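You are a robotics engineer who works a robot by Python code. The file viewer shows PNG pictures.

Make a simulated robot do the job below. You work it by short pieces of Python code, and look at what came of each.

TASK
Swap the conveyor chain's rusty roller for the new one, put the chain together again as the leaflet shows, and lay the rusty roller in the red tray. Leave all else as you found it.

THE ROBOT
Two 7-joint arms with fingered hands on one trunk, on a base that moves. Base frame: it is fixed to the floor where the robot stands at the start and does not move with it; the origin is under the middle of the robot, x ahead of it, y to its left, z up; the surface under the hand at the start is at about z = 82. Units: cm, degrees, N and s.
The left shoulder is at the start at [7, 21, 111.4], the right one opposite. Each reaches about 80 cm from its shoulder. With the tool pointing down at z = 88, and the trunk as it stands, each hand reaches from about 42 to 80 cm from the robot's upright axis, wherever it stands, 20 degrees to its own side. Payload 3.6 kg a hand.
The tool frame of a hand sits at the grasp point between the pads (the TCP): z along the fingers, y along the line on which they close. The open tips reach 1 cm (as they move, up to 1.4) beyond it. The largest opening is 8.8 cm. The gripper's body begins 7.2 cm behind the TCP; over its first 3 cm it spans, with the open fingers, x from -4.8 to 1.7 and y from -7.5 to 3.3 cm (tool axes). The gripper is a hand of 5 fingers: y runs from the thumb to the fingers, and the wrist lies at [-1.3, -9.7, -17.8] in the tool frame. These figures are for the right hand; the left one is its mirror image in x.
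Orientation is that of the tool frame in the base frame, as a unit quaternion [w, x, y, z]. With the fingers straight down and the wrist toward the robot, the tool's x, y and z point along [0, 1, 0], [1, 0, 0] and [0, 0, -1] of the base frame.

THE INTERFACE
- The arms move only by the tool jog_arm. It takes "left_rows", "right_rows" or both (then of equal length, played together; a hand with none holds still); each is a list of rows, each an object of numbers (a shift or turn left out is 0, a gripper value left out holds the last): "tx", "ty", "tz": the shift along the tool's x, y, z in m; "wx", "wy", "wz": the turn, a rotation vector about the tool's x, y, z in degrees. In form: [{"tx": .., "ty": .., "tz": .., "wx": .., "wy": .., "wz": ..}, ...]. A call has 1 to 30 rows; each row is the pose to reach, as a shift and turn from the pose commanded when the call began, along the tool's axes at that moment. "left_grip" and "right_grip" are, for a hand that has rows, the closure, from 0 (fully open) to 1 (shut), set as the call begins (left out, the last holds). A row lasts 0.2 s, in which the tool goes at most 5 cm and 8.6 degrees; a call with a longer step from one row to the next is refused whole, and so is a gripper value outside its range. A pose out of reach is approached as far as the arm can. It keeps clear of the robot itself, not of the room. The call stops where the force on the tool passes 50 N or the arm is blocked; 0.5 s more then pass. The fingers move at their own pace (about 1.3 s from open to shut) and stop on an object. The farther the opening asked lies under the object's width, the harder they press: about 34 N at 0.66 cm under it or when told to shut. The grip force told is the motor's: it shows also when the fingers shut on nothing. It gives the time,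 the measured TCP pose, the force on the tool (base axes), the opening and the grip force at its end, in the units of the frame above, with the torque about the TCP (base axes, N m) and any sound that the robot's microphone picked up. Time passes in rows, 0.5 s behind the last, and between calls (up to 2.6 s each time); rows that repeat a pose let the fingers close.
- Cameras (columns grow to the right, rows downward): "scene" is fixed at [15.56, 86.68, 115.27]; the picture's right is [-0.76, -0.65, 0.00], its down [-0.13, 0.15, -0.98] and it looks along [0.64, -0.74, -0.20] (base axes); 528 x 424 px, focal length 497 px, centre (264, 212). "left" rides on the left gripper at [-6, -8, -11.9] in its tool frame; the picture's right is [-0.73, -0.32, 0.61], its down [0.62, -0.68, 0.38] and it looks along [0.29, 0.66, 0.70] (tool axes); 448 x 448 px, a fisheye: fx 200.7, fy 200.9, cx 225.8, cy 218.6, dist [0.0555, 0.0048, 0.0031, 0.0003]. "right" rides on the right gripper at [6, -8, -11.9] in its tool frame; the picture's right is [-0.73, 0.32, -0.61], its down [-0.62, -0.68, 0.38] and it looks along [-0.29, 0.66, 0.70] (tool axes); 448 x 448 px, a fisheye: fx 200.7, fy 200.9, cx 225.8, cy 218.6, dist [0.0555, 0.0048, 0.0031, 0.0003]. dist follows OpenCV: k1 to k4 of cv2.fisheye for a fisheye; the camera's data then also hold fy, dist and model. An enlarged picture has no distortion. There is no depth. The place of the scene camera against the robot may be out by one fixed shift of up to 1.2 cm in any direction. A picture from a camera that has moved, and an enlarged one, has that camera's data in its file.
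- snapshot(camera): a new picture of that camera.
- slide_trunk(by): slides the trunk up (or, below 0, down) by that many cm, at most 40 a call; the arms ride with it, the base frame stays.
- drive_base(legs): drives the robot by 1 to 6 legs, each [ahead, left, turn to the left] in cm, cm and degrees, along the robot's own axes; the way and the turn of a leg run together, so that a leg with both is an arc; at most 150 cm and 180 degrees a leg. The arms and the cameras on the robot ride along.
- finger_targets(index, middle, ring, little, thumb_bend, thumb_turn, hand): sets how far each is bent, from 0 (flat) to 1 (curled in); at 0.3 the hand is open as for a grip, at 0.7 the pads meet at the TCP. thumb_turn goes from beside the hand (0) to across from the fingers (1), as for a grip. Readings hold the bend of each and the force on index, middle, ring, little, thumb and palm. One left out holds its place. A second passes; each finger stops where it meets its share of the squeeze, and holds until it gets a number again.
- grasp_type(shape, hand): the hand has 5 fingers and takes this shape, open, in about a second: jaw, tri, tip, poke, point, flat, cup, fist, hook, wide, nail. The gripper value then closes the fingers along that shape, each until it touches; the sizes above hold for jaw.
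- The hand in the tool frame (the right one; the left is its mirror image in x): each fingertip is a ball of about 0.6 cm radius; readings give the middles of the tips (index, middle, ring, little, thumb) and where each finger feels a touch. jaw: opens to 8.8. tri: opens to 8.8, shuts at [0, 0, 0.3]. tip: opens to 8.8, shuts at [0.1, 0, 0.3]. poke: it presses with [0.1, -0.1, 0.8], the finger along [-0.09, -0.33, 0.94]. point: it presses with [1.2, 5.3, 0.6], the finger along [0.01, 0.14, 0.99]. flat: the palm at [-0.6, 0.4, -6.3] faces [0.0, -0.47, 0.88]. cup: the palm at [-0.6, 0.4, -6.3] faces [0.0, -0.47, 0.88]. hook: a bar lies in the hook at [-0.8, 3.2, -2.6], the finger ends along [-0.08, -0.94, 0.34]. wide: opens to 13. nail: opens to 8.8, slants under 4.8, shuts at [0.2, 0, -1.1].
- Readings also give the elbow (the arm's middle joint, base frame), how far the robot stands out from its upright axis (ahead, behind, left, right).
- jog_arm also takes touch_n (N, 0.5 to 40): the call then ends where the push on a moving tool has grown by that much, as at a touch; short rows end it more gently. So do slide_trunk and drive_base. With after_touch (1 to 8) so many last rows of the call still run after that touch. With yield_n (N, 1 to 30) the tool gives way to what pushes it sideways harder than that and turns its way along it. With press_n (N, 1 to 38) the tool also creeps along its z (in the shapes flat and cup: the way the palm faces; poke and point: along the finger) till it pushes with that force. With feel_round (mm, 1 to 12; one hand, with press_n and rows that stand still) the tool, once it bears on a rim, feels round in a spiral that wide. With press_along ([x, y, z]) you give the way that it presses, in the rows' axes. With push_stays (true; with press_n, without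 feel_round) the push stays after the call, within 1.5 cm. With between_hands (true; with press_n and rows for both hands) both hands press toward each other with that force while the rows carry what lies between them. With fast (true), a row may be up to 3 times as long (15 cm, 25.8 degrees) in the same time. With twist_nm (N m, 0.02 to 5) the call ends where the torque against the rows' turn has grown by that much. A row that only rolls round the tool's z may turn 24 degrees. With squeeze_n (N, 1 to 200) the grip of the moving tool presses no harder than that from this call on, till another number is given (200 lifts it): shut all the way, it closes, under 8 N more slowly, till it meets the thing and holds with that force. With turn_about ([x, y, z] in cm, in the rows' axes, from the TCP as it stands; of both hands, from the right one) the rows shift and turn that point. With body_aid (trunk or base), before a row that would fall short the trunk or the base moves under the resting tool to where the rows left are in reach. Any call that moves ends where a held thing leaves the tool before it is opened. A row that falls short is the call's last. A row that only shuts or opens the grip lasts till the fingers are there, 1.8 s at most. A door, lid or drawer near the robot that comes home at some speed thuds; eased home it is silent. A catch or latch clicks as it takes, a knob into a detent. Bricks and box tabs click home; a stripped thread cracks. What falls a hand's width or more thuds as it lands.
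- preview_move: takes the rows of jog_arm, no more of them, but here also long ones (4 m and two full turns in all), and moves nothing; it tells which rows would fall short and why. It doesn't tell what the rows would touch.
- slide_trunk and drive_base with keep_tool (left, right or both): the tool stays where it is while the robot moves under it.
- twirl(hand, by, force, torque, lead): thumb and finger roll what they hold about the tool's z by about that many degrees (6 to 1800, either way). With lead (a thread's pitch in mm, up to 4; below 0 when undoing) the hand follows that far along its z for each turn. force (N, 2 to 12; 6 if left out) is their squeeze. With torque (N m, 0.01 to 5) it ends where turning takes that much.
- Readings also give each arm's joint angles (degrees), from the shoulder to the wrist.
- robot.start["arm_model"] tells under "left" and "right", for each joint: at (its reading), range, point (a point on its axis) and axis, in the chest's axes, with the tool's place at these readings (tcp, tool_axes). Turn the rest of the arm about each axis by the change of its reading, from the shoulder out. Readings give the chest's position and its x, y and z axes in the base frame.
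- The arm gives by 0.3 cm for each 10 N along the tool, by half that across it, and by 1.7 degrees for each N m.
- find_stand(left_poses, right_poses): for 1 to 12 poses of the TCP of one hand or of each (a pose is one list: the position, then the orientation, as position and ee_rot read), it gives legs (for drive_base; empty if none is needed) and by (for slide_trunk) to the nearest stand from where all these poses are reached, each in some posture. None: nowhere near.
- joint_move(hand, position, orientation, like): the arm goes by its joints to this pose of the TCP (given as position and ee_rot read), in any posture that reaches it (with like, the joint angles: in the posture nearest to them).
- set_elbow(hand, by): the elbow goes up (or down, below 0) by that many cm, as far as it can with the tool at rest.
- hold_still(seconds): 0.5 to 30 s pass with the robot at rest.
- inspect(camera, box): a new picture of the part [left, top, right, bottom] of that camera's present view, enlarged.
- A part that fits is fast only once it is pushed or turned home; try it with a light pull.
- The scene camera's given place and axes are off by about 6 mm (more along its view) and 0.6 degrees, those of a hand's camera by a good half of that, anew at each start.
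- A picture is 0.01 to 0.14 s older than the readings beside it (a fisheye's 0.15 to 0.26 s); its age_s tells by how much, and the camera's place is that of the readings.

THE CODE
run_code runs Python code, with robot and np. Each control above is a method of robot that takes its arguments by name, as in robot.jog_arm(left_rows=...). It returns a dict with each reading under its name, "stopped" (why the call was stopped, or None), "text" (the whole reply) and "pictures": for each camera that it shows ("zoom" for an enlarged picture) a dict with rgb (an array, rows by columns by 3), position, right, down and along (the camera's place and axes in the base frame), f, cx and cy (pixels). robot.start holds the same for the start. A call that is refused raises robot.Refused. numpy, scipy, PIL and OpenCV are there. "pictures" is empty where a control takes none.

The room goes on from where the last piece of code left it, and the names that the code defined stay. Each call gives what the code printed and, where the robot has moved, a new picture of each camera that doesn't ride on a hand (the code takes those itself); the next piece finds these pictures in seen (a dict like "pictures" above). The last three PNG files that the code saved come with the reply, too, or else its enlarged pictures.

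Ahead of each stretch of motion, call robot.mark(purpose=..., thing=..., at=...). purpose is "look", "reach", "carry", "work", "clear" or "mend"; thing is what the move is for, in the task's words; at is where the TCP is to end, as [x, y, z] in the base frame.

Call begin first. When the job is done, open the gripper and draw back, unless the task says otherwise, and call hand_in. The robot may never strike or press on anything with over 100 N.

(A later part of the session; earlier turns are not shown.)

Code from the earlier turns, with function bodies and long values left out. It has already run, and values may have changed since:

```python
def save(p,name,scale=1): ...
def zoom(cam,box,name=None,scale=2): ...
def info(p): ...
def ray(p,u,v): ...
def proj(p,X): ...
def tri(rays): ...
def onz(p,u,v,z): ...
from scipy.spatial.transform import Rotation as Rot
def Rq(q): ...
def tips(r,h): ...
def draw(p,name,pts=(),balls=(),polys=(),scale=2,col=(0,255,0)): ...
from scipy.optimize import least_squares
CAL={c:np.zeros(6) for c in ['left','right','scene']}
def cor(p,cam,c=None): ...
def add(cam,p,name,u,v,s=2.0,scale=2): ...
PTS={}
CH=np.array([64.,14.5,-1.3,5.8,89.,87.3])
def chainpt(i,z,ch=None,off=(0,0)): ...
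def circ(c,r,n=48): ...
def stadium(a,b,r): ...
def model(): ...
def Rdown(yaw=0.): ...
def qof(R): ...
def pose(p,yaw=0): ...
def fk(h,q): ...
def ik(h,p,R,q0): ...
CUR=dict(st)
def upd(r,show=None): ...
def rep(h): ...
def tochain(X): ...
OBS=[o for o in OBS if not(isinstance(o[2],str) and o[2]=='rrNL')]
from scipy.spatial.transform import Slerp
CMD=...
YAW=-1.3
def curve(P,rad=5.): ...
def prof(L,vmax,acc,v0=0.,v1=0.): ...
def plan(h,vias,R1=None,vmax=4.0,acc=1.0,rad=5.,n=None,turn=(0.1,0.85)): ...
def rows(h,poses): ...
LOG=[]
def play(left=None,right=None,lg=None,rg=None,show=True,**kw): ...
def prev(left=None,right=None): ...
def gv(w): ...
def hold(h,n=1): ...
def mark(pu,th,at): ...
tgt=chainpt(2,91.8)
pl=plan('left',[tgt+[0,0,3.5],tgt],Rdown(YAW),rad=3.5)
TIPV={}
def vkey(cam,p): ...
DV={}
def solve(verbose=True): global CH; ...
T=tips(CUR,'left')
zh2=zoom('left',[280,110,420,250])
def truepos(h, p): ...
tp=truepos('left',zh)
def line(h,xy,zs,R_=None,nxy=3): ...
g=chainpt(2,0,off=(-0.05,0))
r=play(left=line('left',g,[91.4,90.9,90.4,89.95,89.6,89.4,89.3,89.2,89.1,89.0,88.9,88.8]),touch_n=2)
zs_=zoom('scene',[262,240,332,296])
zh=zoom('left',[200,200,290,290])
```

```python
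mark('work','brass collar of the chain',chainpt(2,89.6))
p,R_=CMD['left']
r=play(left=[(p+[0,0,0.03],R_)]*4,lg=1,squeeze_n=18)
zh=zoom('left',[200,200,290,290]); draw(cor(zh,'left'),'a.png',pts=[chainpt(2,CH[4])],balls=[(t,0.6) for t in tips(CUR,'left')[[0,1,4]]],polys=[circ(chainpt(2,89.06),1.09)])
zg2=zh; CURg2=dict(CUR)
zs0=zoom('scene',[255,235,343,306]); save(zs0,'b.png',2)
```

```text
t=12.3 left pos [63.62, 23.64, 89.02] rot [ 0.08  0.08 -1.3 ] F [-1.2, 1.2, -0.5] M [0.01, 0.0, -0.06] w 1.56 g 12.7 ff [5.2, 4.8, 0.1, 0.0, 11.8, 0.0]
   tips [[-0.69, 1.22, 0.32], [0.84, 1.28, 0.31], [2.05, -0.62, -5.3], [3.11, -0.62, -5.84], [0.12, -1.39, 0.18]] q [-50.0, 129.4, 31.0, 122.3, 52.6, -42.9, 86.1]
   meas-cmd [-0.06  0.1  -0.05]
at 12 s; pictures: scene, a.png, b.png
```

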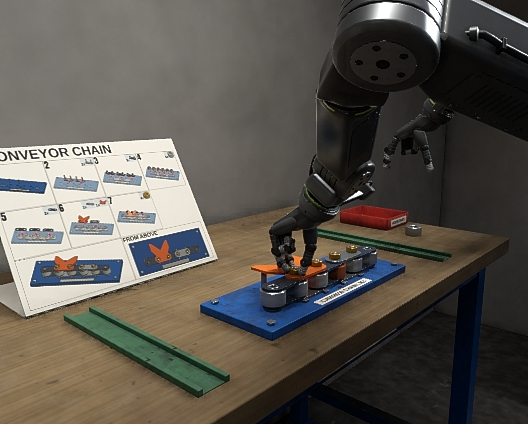

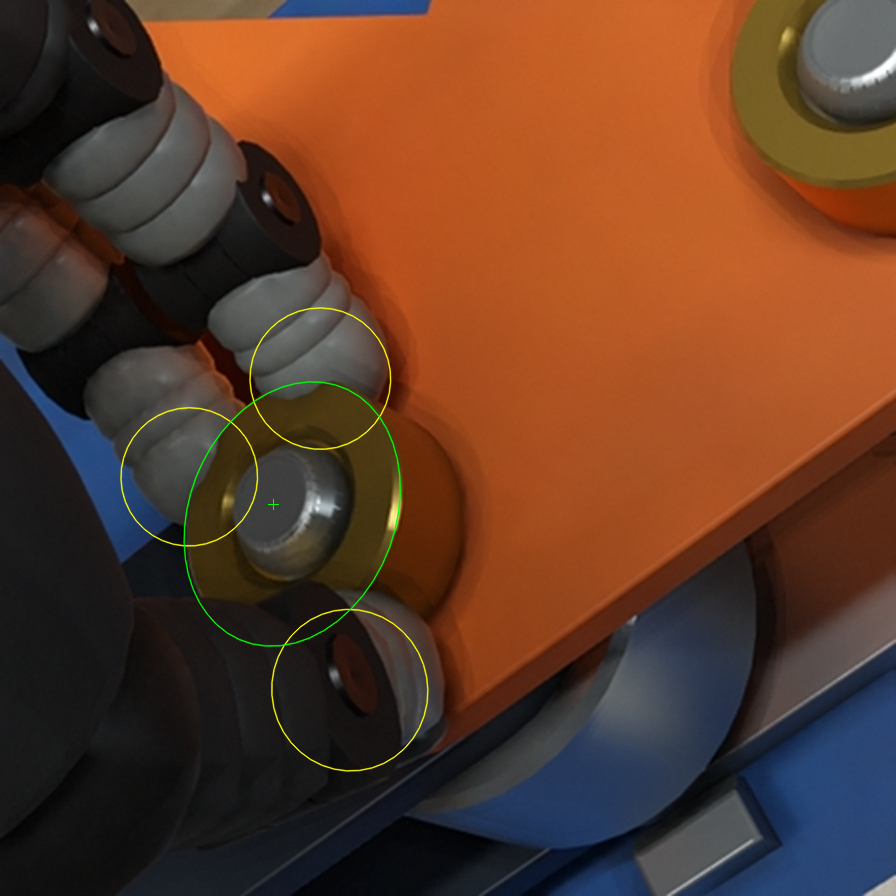

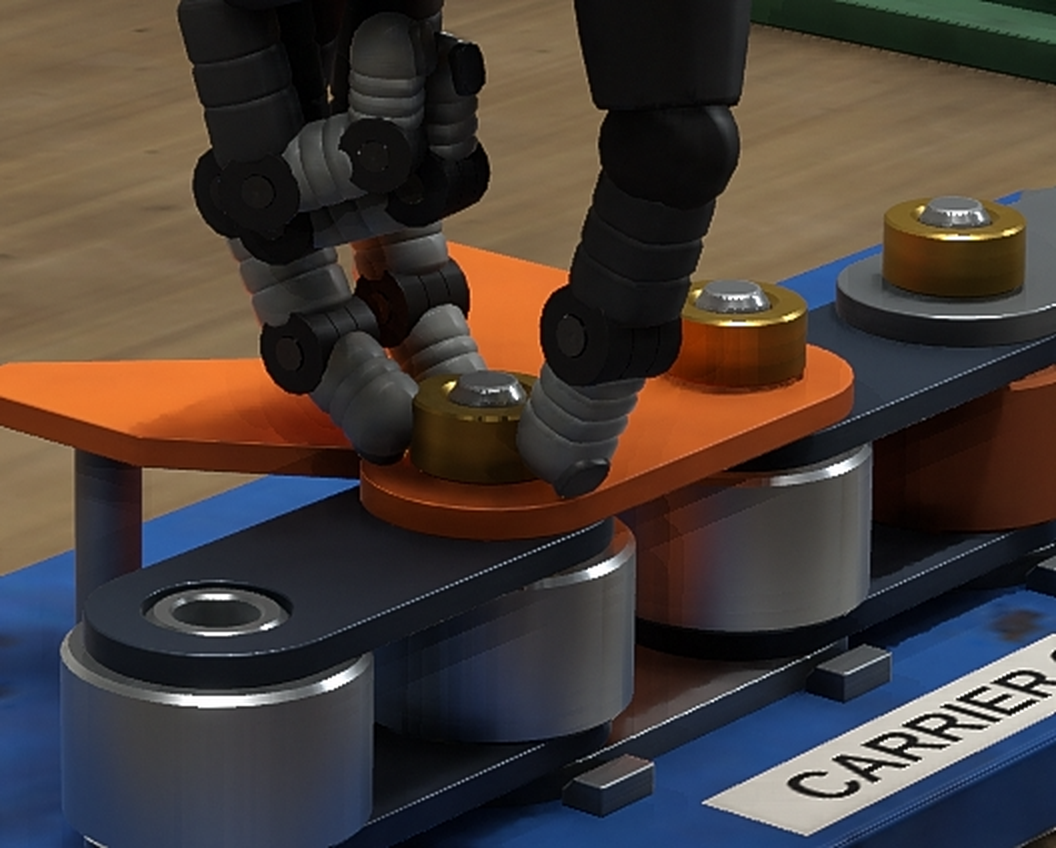

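```python
p,R_=CMD['left']
r=play(left=[(p+[0,0,d],R_) for d in (0.1,0.2,0.35,0.5,0.65)],touch_n=20)
zs0=zoom('scene',[255,235,343,306]); save(zs0,'b.png',2)
zh=zoom('left',[200,200,290,290]); draw(cor(zh,'left'),'a.png',pts=[chainpt(2,CH[4])])
```

```text
t=13.7 left pos [63.75, 23.85, 89.7] rot [-0.08  0.08 -1.21] F [-0.7, 1.9, -0.7] M [0.02, 0.03, 0.0] w 1.4 g 17.8 ff [8.5, 7.9, 0.1, 0.0, 16.4, 0.0]
   tips [[-0.8, 1.31, 0.33], [0.77, 1.22, 0.26], [2.22, -0.38, -5.48], [3.11, -0.36, -5.91], [0.01, -1.4, 0.17]] q [-48.7, 129.3, 30.8, 122.5, 54.0, -43.0, 85.2]
   meas-cmd [ 0.07  0.31 -0.02]
at 14 s; pictures: scene, b.png, a.png
```

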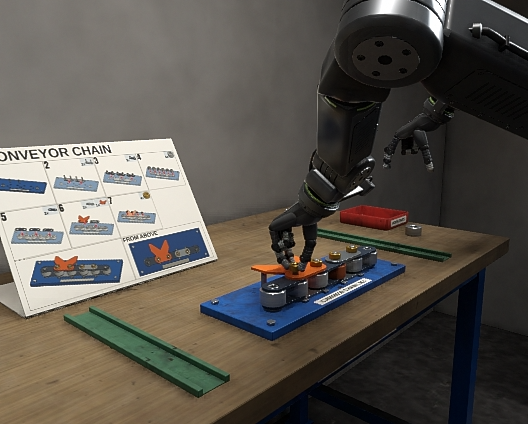

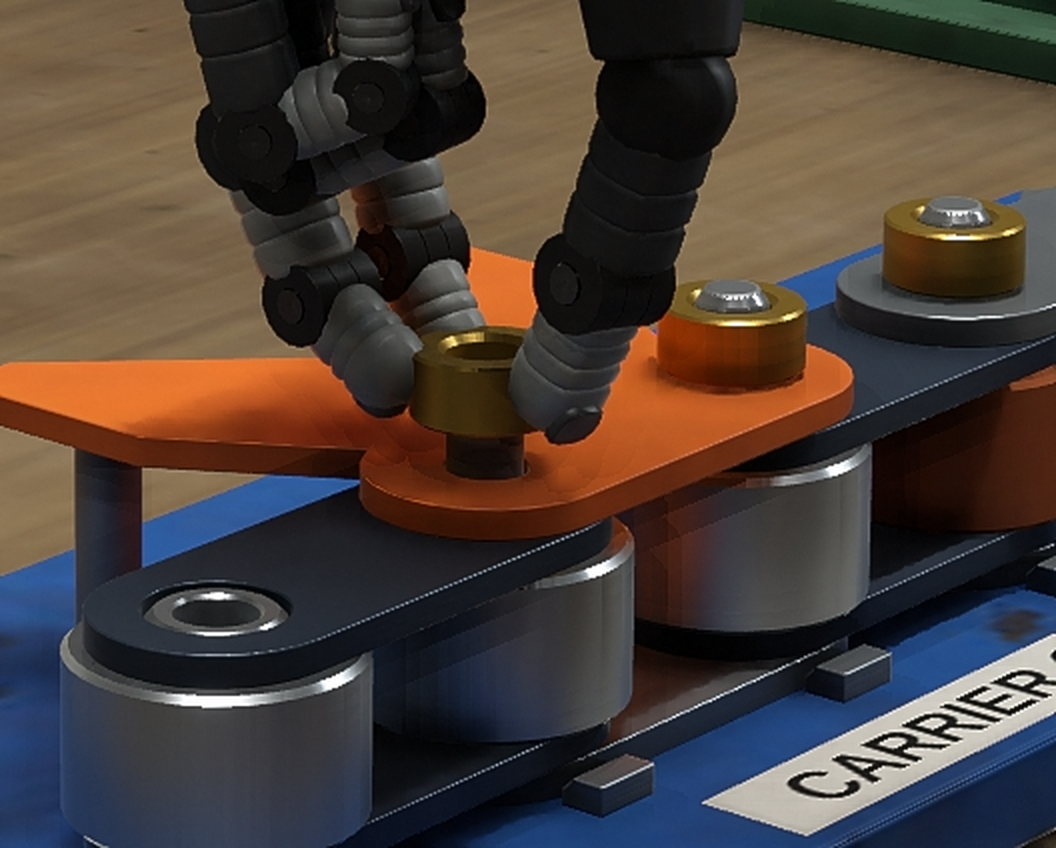

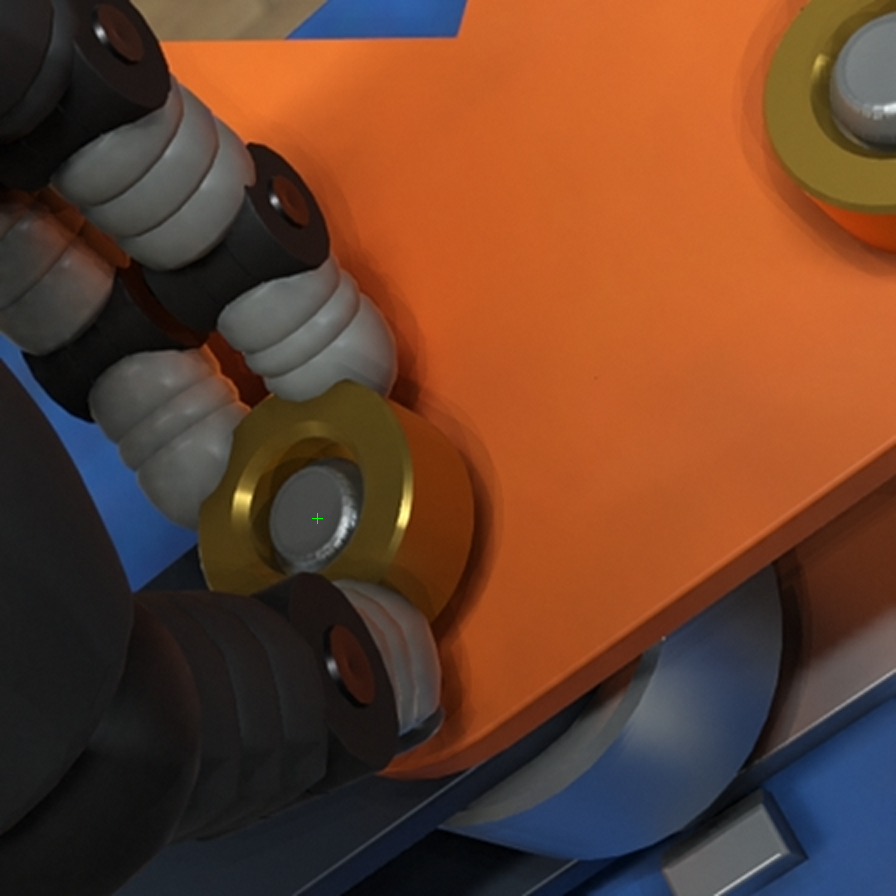

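```python
PARK={'c2':np.array([60.5,40.5]),'c3':np.array([67.5,40.5])}
def sync(h): CMD[h]=[np.array(CUR[h+'_position']),CMD[h][1]]
p=CMD['left'][0]; t=PARK['c2']
mark('carry','brass collar of the chain',[*t,83.1])
pl=plan('left',[[p[0],p[1],93.5],[t[0],t[1],92],[t[0],t[1],84.0]],rad=[(2.5,4),(6,6)])
prev(left=pl)
r=play(left=pl)
r=play(left=line('left',t,[83.7,83.45,83.3,83.2,83.1,83.0,82.9,82.8,82.7,82.6]),touch_n=2)
zh=zoom('left',[200,200,290,290]); save(zh,'a.png',2)
zs0=zoom('scene',[190,290,278,361]); save(zs0,'b.png',2)
```

```text
11 every row is in reach
left fingertips at the last pose, as now bent (base frame): [[61.8, 39.7, 83.6], [61.7, 41.2, 83.6], [60.1, 42.8, 89.4], [60.1, 43.7, 89.8], [59.2, 40.6, 83.7]]
t=16.3 left pos [60.56, 40.46, 83.84] rot [ 0.08  0.08 -1.3 ] F [0.0, 0.0, -0.7] M [0.02, 0.0, 0.0] w 1.46 g 12.7 ff [7.1, 5.2, 0.0, 0.0, 11.0, 0.0]
   tips [[-0.8, 1.31, 0.33], [0.71, 1.26, 0.17], [2.22, -0.38, -5.48], [3.11, -0.36, -5.91], [0.1, -1.3, 0.21]] q [-33.5, 101.2, 8.4, 112.5, 59.6, -32.1, 46.4]
   meas-cmd [ 0.06 -0.04 -0.16]
STOPPED: stopped in row 7 (left hand): the force on the tool changed by as much as was asked; the commanded pose now lies on the row's line, as far along as the tool got
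  resync left wanted [60.5 40.5 82.6]
t=18.2 left pos [60.51, 40.76, 82.99] rot [-0.08  0.08 -1.21] F [-0.9, 0.5, 1.3] M [-0.03, -0.04, -0.02] w 1.49 g 12.7 ff [9.0, 4.8, 0.1, 0.1, 12.1, 0.0]
   tips [[-0.8, 1.31, 0.33], [0.71, 1.26, 0.17], [2.22, -0.38, -5.48], [3.11, -0.36, -5.91], [-0.04, -1.27, 0.16]] q [-36.8, 101.7, 9.7, 111.9, 57.6, -30.5, 48.5]
   meas-cmd [0.01 0.26 0.  ]
at 18 s; pictures: scene, a.png, b.png
```

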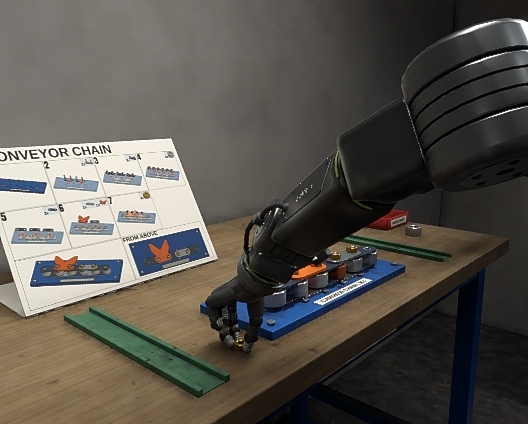

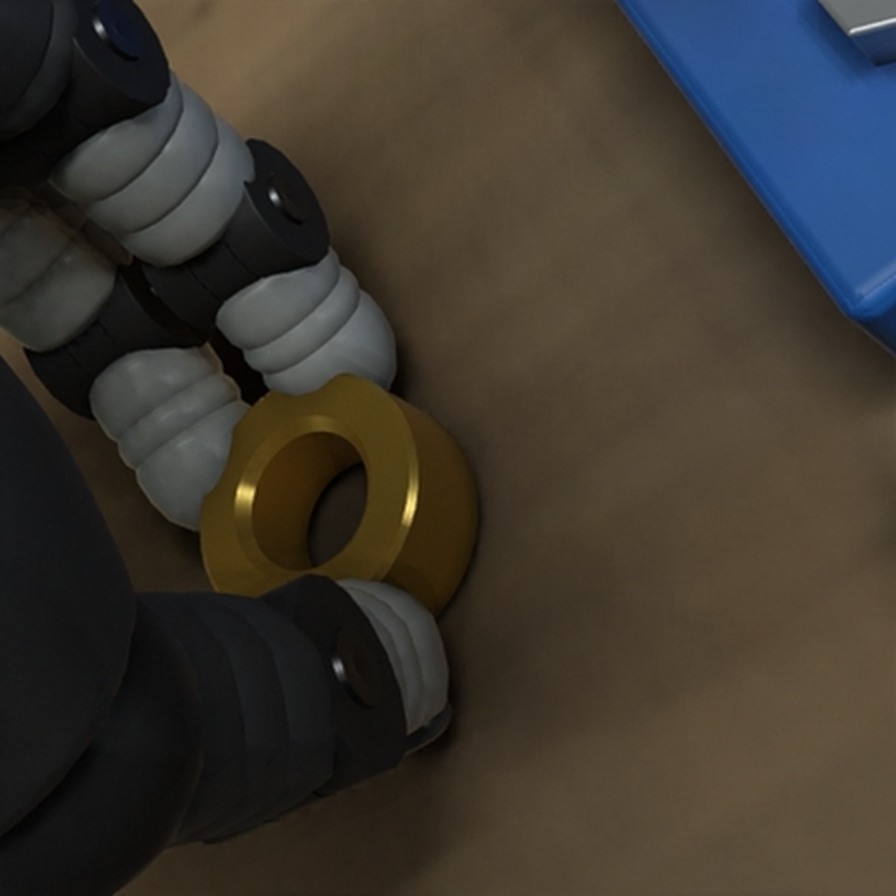

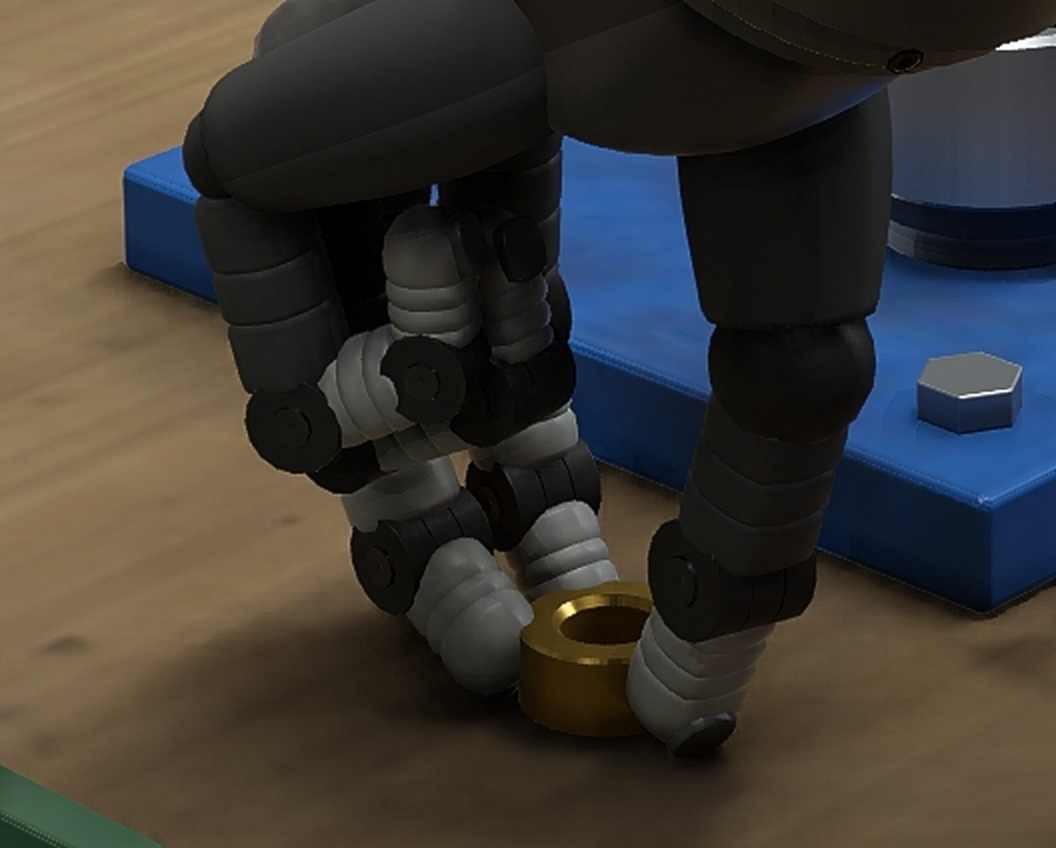

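```python
PLACED={'c2':np.array(CUR['left_position'])}
def release_and_go(h,w,vias,R1=None,rad=5.,nh=2,**kw):
    p,R_=CMD[h]
    pl=[(p+[0,0,0.03*(i+1)],R_) for i in range(nh)]
    sv=CMD[h]; CMD[h]=[pl[-1][0],R_]; pl+=plan(h,vias,R1,rad=rad); CMD[h]=sv
    return play(**{h:pl,h[0]+'g':gv(w)},**kw)
p=CMD['left'][0]; t=chainpt(3,91.0,off=(-0.05,0))
mark('reach','brass collar of the chain',chainpt(3,89.05))
r=release_and_go('left',3.6,[[p[0],p[1],94],[t[0],t[1],94.5],t],rad=[(7,6),(5,3.2)])
zh=zoom('left',[200,200,300,300]); draw(cor(zh,'left'),'a.png',pts=[chainpt(3,CH[4])],polys=[circ(chainpt(3,89.06),1.09)])
zs0=zoom('scene',[200,300,288,371]); save(zs0,'b.png',2)
```

```text
t=22.8 left pos [63.43, 17.86, 91.13] rot [ 0.    0.16 -1.21] F [-0.4, 0.0, -0.4] M [-0.02, 0.0, 0.0] w 3.73 g 0.0 ff [0.1, 0.1, 0.1, 0.0, 0.0, 0.0]
   tips [[-0.67, 2.43, 0.36], [0.76, 2.43, 0.24], [2.02, -0.56, -4.59], [3.07, -0.73, -5.19], [0.01, -2.5, 0.21]] q [-49.9, 139.4, 36.0, 123.8, 56.6, -46.7, 94.3]
   meas-cmd [-0.12  0.1   0.13]
at 23 s; pictures: scene, a.png, b.png
```

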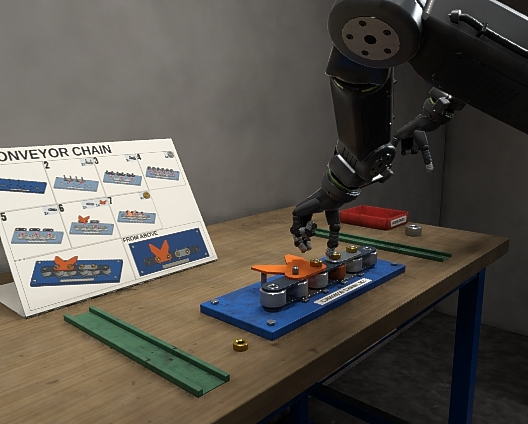

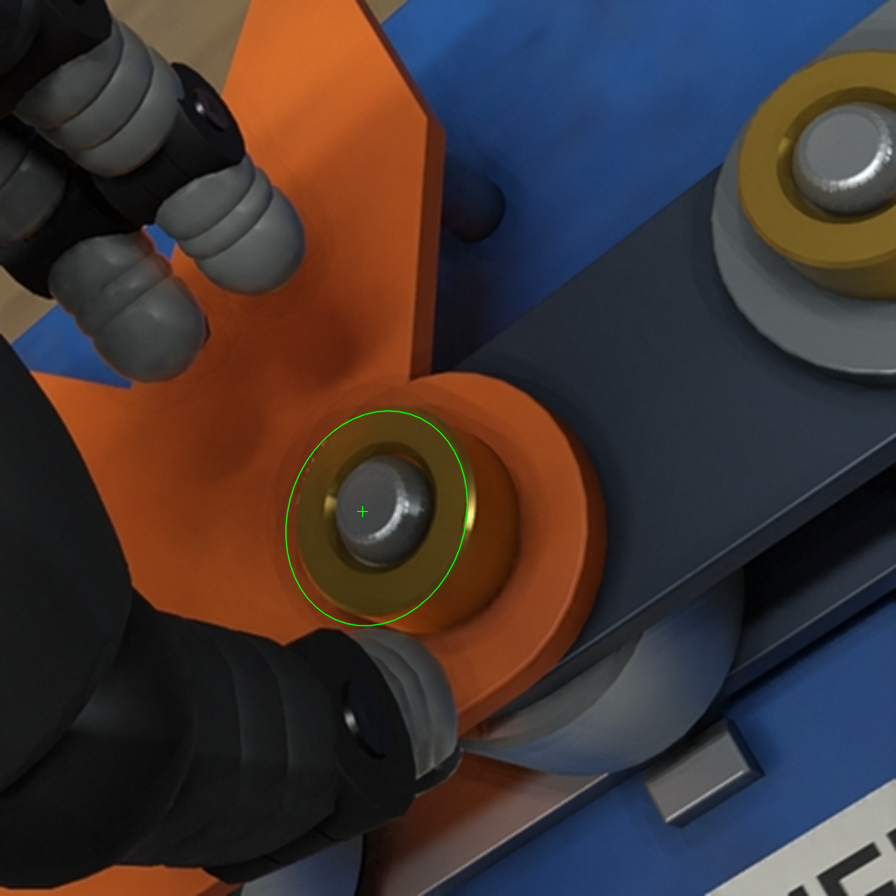

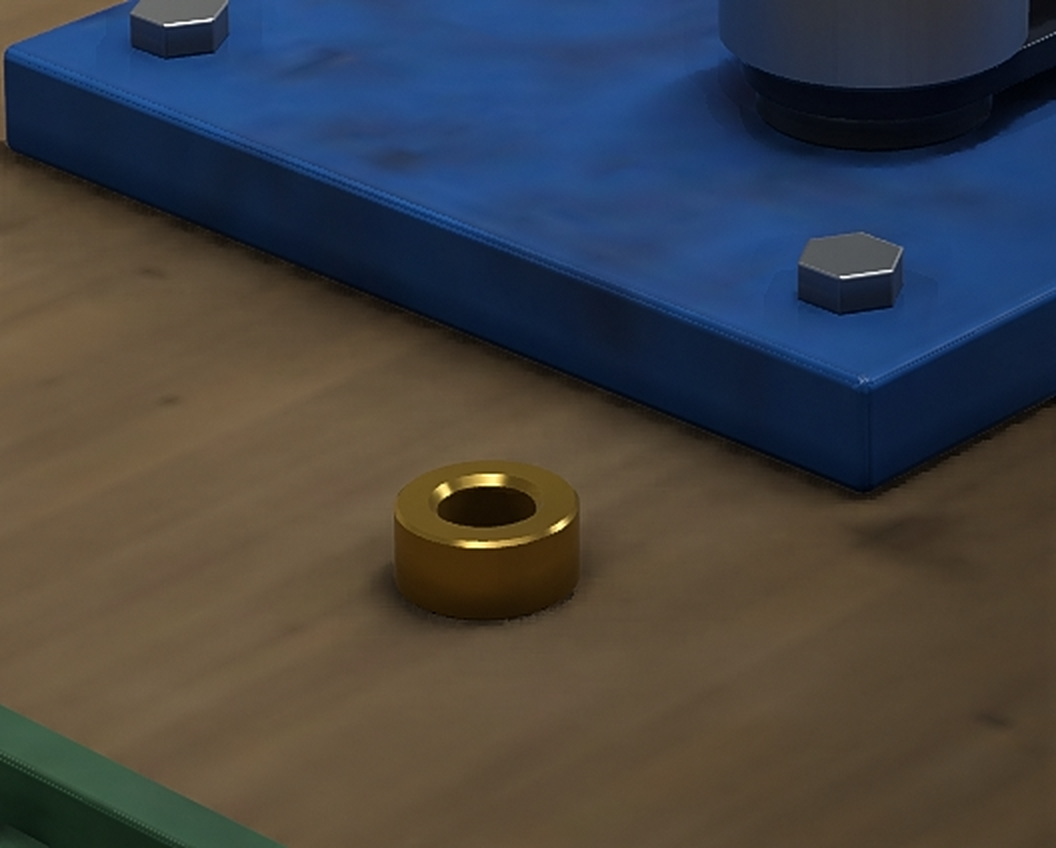

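```python
def zsteps(z0,ztouch,over=0.35):
    zs=[]; z=z0
    while z>ztouch+0.25+1e-6:
        z-=min(0.5,max(0.15,(z-ztouch-0.15)*0.55)); zs.append(z)
    while z>ztouch-over: z-=0.1; zs.append(z)
    return zs
def down(h,xy,zt,n=2,over=0.35,R_=None,gain=0.5,**kw):
    # xy: wanted place; part of the measured error is taken out
    e=np.array(CUR[h+'_position'])-CMD[h][0]
    CMD[h]=[CMD[h][0]+gain*e,CMD[h][1]]
    return play(**{h:line(h,xy,zsteps(CMD[h][0][2],zt,over),R_)},touch_n=n,**kw)
def pinch(h,sq=15,n=4,dz=0.02):
    p,R_=CMD[h]; return play(**{h:[(p+[0,0,dz],R_)]*n,h[0]+'g':1},squeeze_n=sq)
def held(h): return CUR[h+'_finger forces'][4]>2 and CUR[h+'_gripper_width']>1.0
r=down('left',chainpt(3,0,off=(-0.05,0)),89.03)
if r['stopped'] and CUR['left_position'][2]<89.3:
    r=pinch('left',15)
    zh=zoom('left',[200,200,290,290]); draw(cor(zh,'left'),'a.png',pts=[chainpt(3,CH[4])],polys=[circ(chainpt(3,89.06),1.09)])
    if held('left'):
        p=CMD['left'][0]; t=PARK['c3']; R_=CMD['left'][1]
        mark('carry','brass collar of the chain',[*t,83.0])
        r=play(left=[(p+[0,0,d],R_) for d in (0.15,0.45,0.9,1.45)],touch_n=15)
        zs0=zoom('scene',[255,235,343,306]); save(zs0,'b.png',2)
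```

```text
STOPPED: stopped in row 10 (left hand): the force on the tool changed by as much as was asked; the commanded pose now lies on the row's line, as far along as the tool got
  resync left wanted [63.55 17.76 88.61]
t=25.3 left pos [63.55, 17.78, 88.94] rot [ 0.    0.16 -1.21] F [0.0, -0.5, -0.3] M [-0.01, 0.0, -0.02] w 3.73 g 0.0 ff [0.0, 0.0, 0.1, 0.0, 0.0, 0.1]
   tips [[-0.77, 2.42, 0.23], [0.78, 2.45, 0.28], [2.02, -0.56, -4.59], [3.07, -0.73, -5.19], [0.01, -2.5, 0.21]] q [-53.5, 139.6, 36.0, 123.2, 52.1, -46.8, 97.2]
   meas-cmd [0.   0.02 0.  ]
t=27.6 left pos [63.62, 17.78, 89.08] rot [ 0.    0.16 -1.21] F [-0.3, -1.5, 0.5] M [-0.02, 0.02, 0.0] w 1.45 g 10.8 ff [5.1, 5.1, 0.0, 0.0, 9.2, 0.0]
   tips [[-0.72, 1.15, 0.27], [0.75, 1.25, 0.34], [2.19, -0.62, -5.25], [3.11, -0.61, -5.71], [-0.17, -1.55, 0.14]] q [-53.7, 139.7, 36.0, 122.9, 52.1, -46.7, 97.2]
   meas-cmd [0.07 0.02 0.12]
t=29.1 left pos [63.62, 17.8, 90.37] rot [-0.08  0.08 -1.21] F [0.1, 0.6, -0.2] M [0.0, 0.01, 0.01] w 1.38 g 10.9 ff [3.5, 5.8, 0.0, 0.0, 8.6, 0.0]
   tips [[-0.82, 0.96, 0.24], [0.74, 1.26, 0.27], [2.08, -0.37, -5.52], [3.06, -0.51, -5.95], [0.08, -1.52, 0.17]] q [-51.2, 139.7, 36.0, 123.1, 55.3, -46.5, 95.1]
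   meas-cmd [ 0.07  0.04 -0.04]
at 29 s; pictures: scene, a.png, b.png
```

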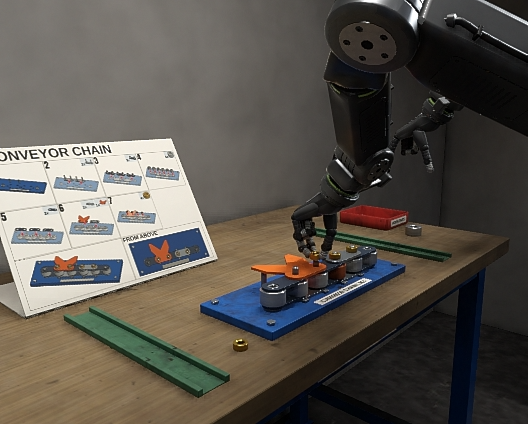

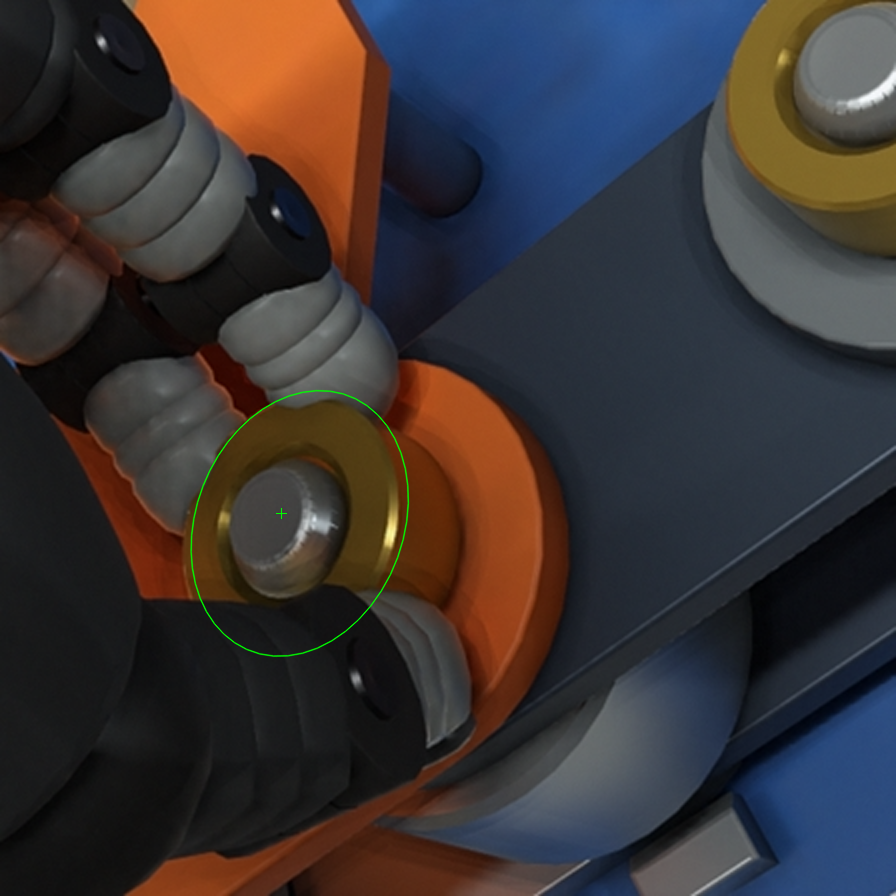

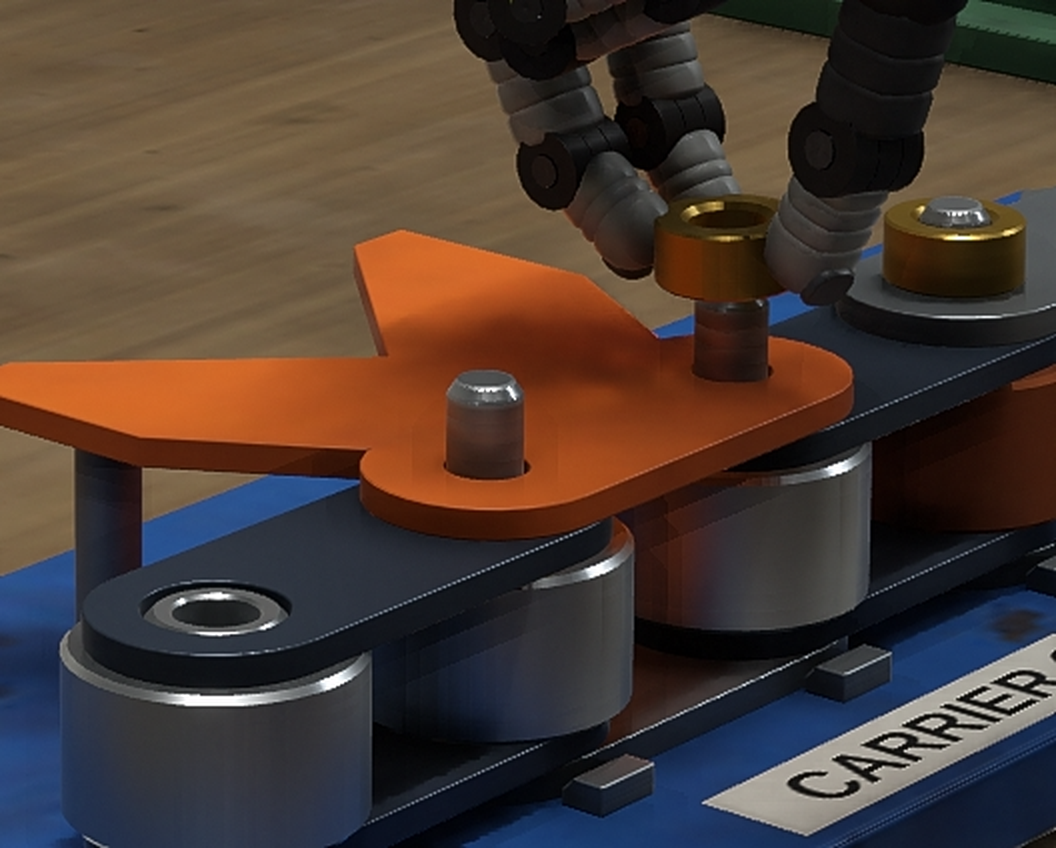

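```python
p=CMD['left'][0]; t=PARK['c3']
r=play(left=plan('left',[[p[0],p[1],93.5],[t[0],t[1],92.5],[t[0],t[1],83.9]],rad=[(3,4),(6,6)]))
r=down('left',t,83.0,gain=0)
zh=zoom('left',[200,200,290,290]); save(zh,'b.png',2)
if r['stopped'] and CUR['left_position'][2]<83.3 and held('left'):
    PLACED['c3']=np.array(CUR['left_position'])
    p=CMD['left'][0]; t=chainpt(2.5,91.0,off=(1.65,0))
    mark('clear','brass collar of the chain',[p[0],p[1],86])
    pl=[(p+[0,0,0.03],CMD['left'][1])]*2+[(p+[0,0,d],CMD['left'][1]) for d in (0.6,1.8,3.0)]
    r=play(left=pl,lg=gv(3.6),show=False)
    mark('reach','orange carrier plate',[t[0],t[1],88.0])
    r=play(left=plan('left',[[p[0],p[1],93.5],[t[0],t[1],94.5],t],rad=[(6,6),(5,3.2)]),lg=0)
    zo=zoom('left',[170,160,340,330])
    ORG=np.array([[4.23,0],[8.27,-4.05],[8.25,-5.2],[4.57,-5.22],[1.6,-2.3]]); ORG=np.vstack([ORG,ORG[::-1]*[1,-1]])
    draw(cor(zo,'left'),'a.png',pts=[chainpt(3,CH[4]),chainpt(2,CH[4])],polys=[np.array([chainpt(2.5,88.05,off=o) for o in ORG])],balls=[(t_+[0,0,-3],0.6) for t_ in tips(CUR,'left')[[0,1,4]]])
```

```text
t=32.2 left pos [67.48, 40.46, 83.9] rot [ 0.    0.16 -1.3 ] F [-0.2, 0.2, -1.1] M [0.02, 0.0, 0.02] w 1.45 g 9.9 ff [4.1, 6.3, 0.0, 0.0, 9.0, 0.0]
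   tips [[-0.74, 1.16, 0.37], [0.7, 1.18, 0.32], [2.08, -0.37, -5.52], [3.06, -0.51, -5.95], [-0.12, -1.49, 0.22]] q [-52.1, 119.1, 18.9, 97.5, 72.2, -20.3, 47.3]
   meas-cmd [-0.02 -0.04  0.  ]
STOPPED: stopped in row 8 (left hand): the force on the tool changed by as much as was asked; the commanded pose now lies on the row's line, as far along as the tool got
  resync left wanted [67.5  40.5  82.55]
t=34.2 left pos [67.57, 40.61, 82.82] rot [ 0.08  0.08 -1.13] F [0.4, 0.6, 0.6] M [0.03, 0.0, -0.01] w 1.49 g 11.7 ff [4.0, 6.9, 0.0, 0.0, 10.1, 0.0]
   tips [[-0.74, 1.16, 0.37], [0.78, 1.23, 0.31], [2.08, -0.37, -5.52], [3.06, -0.51, -5.95], [0.0, -1.42, 0.24]] q [-54.5, 119.4, 19.9, 96.7, 70.1, -19.4, 49.2]
   meas-cmd [0.07 0.11 0.  ]
t=39.6 left pos [65.37, 20.61, 91.14] rot [-0.08  0.08 -1.13] F [-0.4, 0.2, -0.2] M [0.0, 0.03, 0.02] w 8.61 g 0.1 ff [0.0, 0.0, 0.0, 0.1, 0.0, 0.1]
   tips [[-0.63, 4.89, 0.19], [0.74, 4.98, 0.25], [2.07, -0.7, -4.57], [3.02, -0.69, -5.19], [0.02, -5.02, 0.08]] q [-49.6, 136.3, 34.2, 119.4, 58.9, -43.2, 87.0]
   meas-cmd [ 0.06 -0.    0.14]
at 40 s; pictures: scene, b.png, a.png
```

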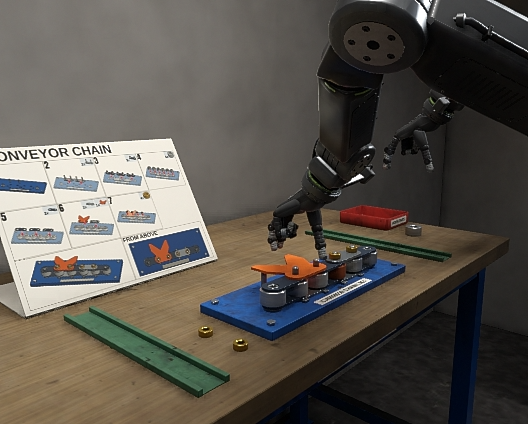

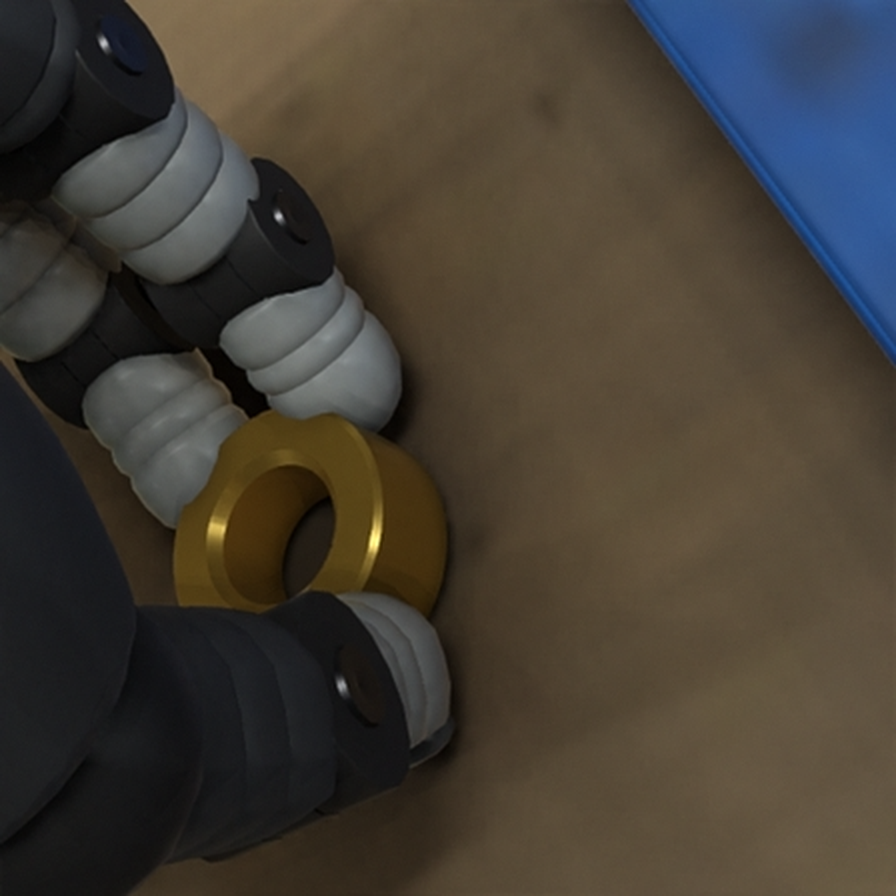

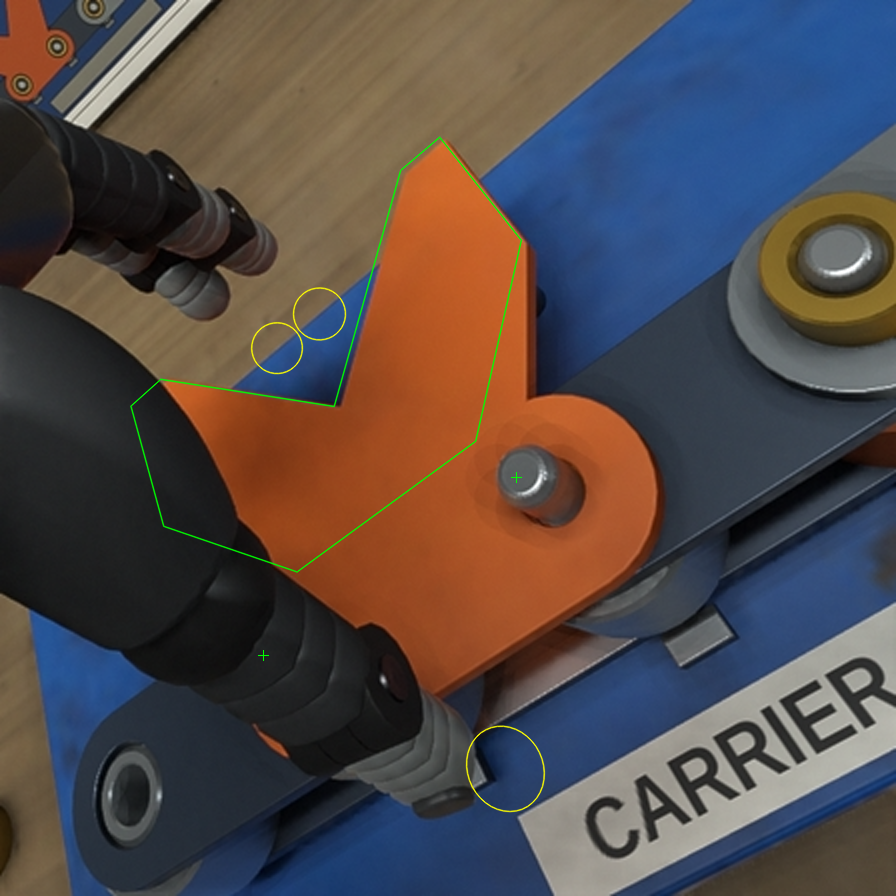

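```python
t=chainpt(2.5,88.0,off=(1.65,-0.08))
r=play(left=line('left',t,[90.5,90.0,89.5,89.0,88.55,88.2,88.0,87.92]),touch_n=3)
if not r['stopped']:
    r=pinch('left',16,dz=0)
zo=zoom('left',[170,160,340,330])
draw(cor(zo,'left'),'a.png',pts=[chainpt(3,CH[4]),chainpt(2,CH[4])],polys=[np.array([chainpt(2.5,88.05,off=o) for o in ORG])],balls=[(t_,0.6) for t_ in tips(CUR,'left')[[0,1,4]]])
zs0=zoom('scene',[245,235,333,306]); draw(cor(zs0,'scene'),'b.png',balls=[(t_,0.6) for t_ in tips(CUR,'left')[[0,1,4]]])
```

```text
t=41.6 left pos [65.27, 20.57, 88.14] rot [ 0.    0.16 -1.13] F [-1.1, 0.6, -0.3] M [-0.02, 0.02, -0.05] w 8.61 g 0.1 ff [0.0, 0.0, 0.0, 0.0, 0.1, 0.0]
   tips [[-0.63, 4.89, 0.19], [0.74, 4.98, 0.25], [2.07, -0.7, -4.57], [3.02, -0.69, -5.19], [0.02, -5.02, 0.08]] q [-55.0, 136.5, 34.6, 118.8, 52.1, -43.2, 91.6]
   meas-cmd [-0.04  0.04  0.22]
t=43.6 left pos [65.24, 20.56, 88.13] rot [ 0.    0.16 -1.13] F [-0.9, 0.5, -0.1] M [-0.02, -0.01, 0.0] w 6.4 g 15.7 ff [7.7, 7.3, 0.0, 0.0, 14.7, 0.0]
   tips [[-0.57, 3.79, 0.46], [0.57, 3.57, 0.31], [2.14, -0.59, -5.14], [2.95, -0.72, -5.61], [0.01, -3.78, 0.35]] q [-55.0, 136.5, 34.6, 118.8, 52.2, -43.2, 91.6]
   meas-cmd [-0.07  0.03  0.21]
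at 44 s; pictures: scene, a.png, b.png
```

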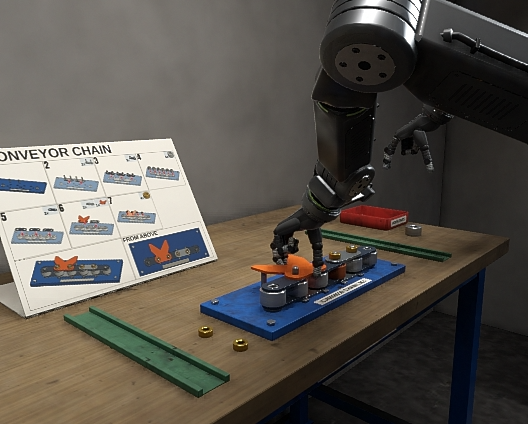

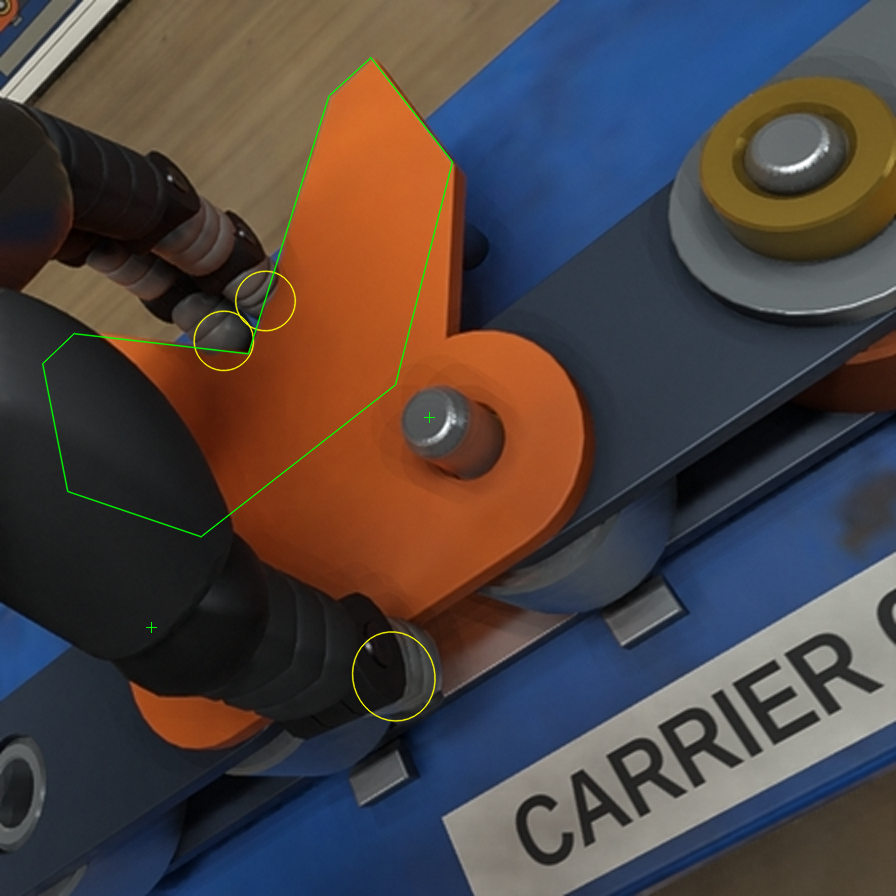

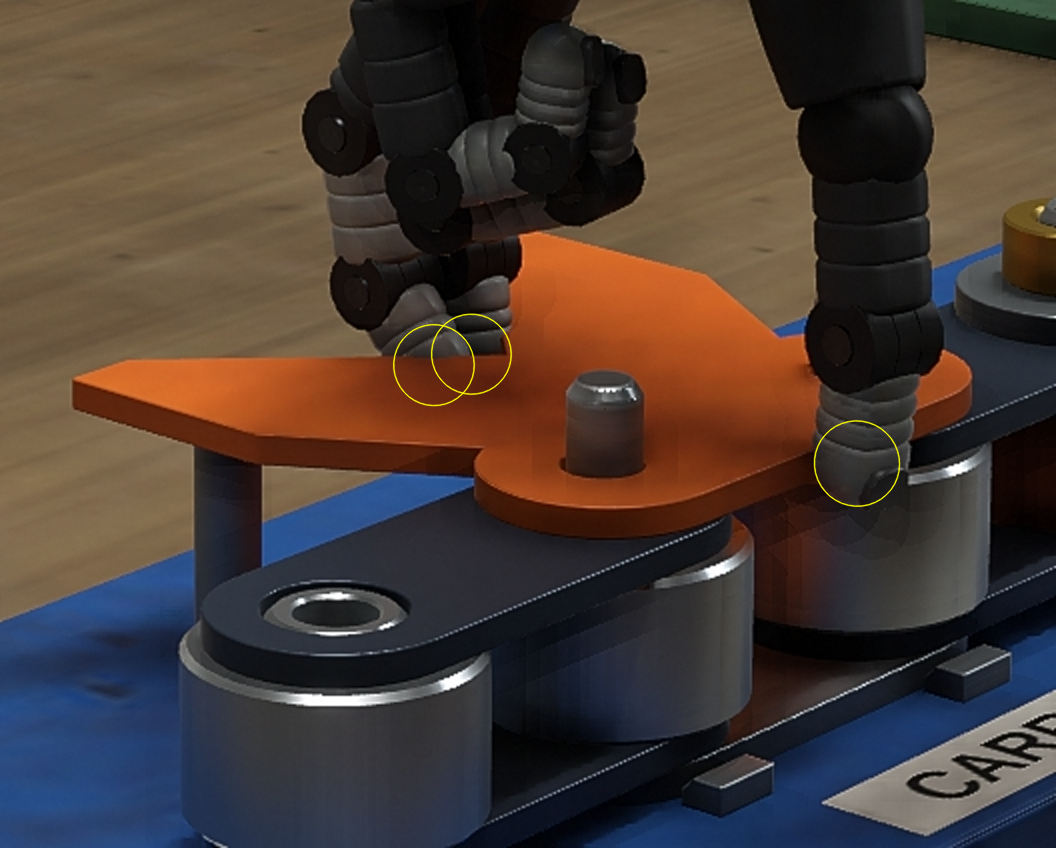

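```python
REF={'orange':(zo,dict(CUR))}
p,R_=CMD['left']
mark('carry','orange carrier plate',[66,50,83.5])
r=play(left=[(p+[0,0,d],R_) for d in (0.15,0.4,0.75,1.15,1.6,2.1,2.6)],touch_n=12)
zo=zoom('left',[170,160,340,330])
dz=np.array(CUR['left_position'])-REF['orange'][1]['left_position']
draw(cor(zo,'left'),'a.png',pts=[chainpt(3,CH[4]),chainpt(2,CH[4])],polys=[np.array([chainpt(2.5,88.05,off=o) for o in ORG])+dz])
zs0=zoom('scene',[245,225,333,296]); draw(cor(zs0,'scene'),'b.png',polys=[np.array([chainpt(2.5,88.05,off=o) for o in ORG])+dz])
```

```text
t=45.4 left pos [65.35, 20.57, 90.68] rot [-0.08  0.08 -1.3 ] F [0.3, 0.1, -3.4] M [-0.03, 0.05, -0.02] w 6.37 g 16.4 ff [8.6, 8.1, 0.0, 0.0, 14.7, 0.1]
   tips [[-0.56, 3.7, 0.4], [0.66, 3.57, 0.41], [2.12, -0.55, -5.53], [3.1, -0.44, -6.0], [0.01, -3.78, 0.35]] q [-50.3, 136.3, 34.1, 119.5, 57.9, -43.2, 87.7]
   meas-cmd [0.04 0.04 0.16]
at 45 s; pictures: scene, a.png, b.png
```

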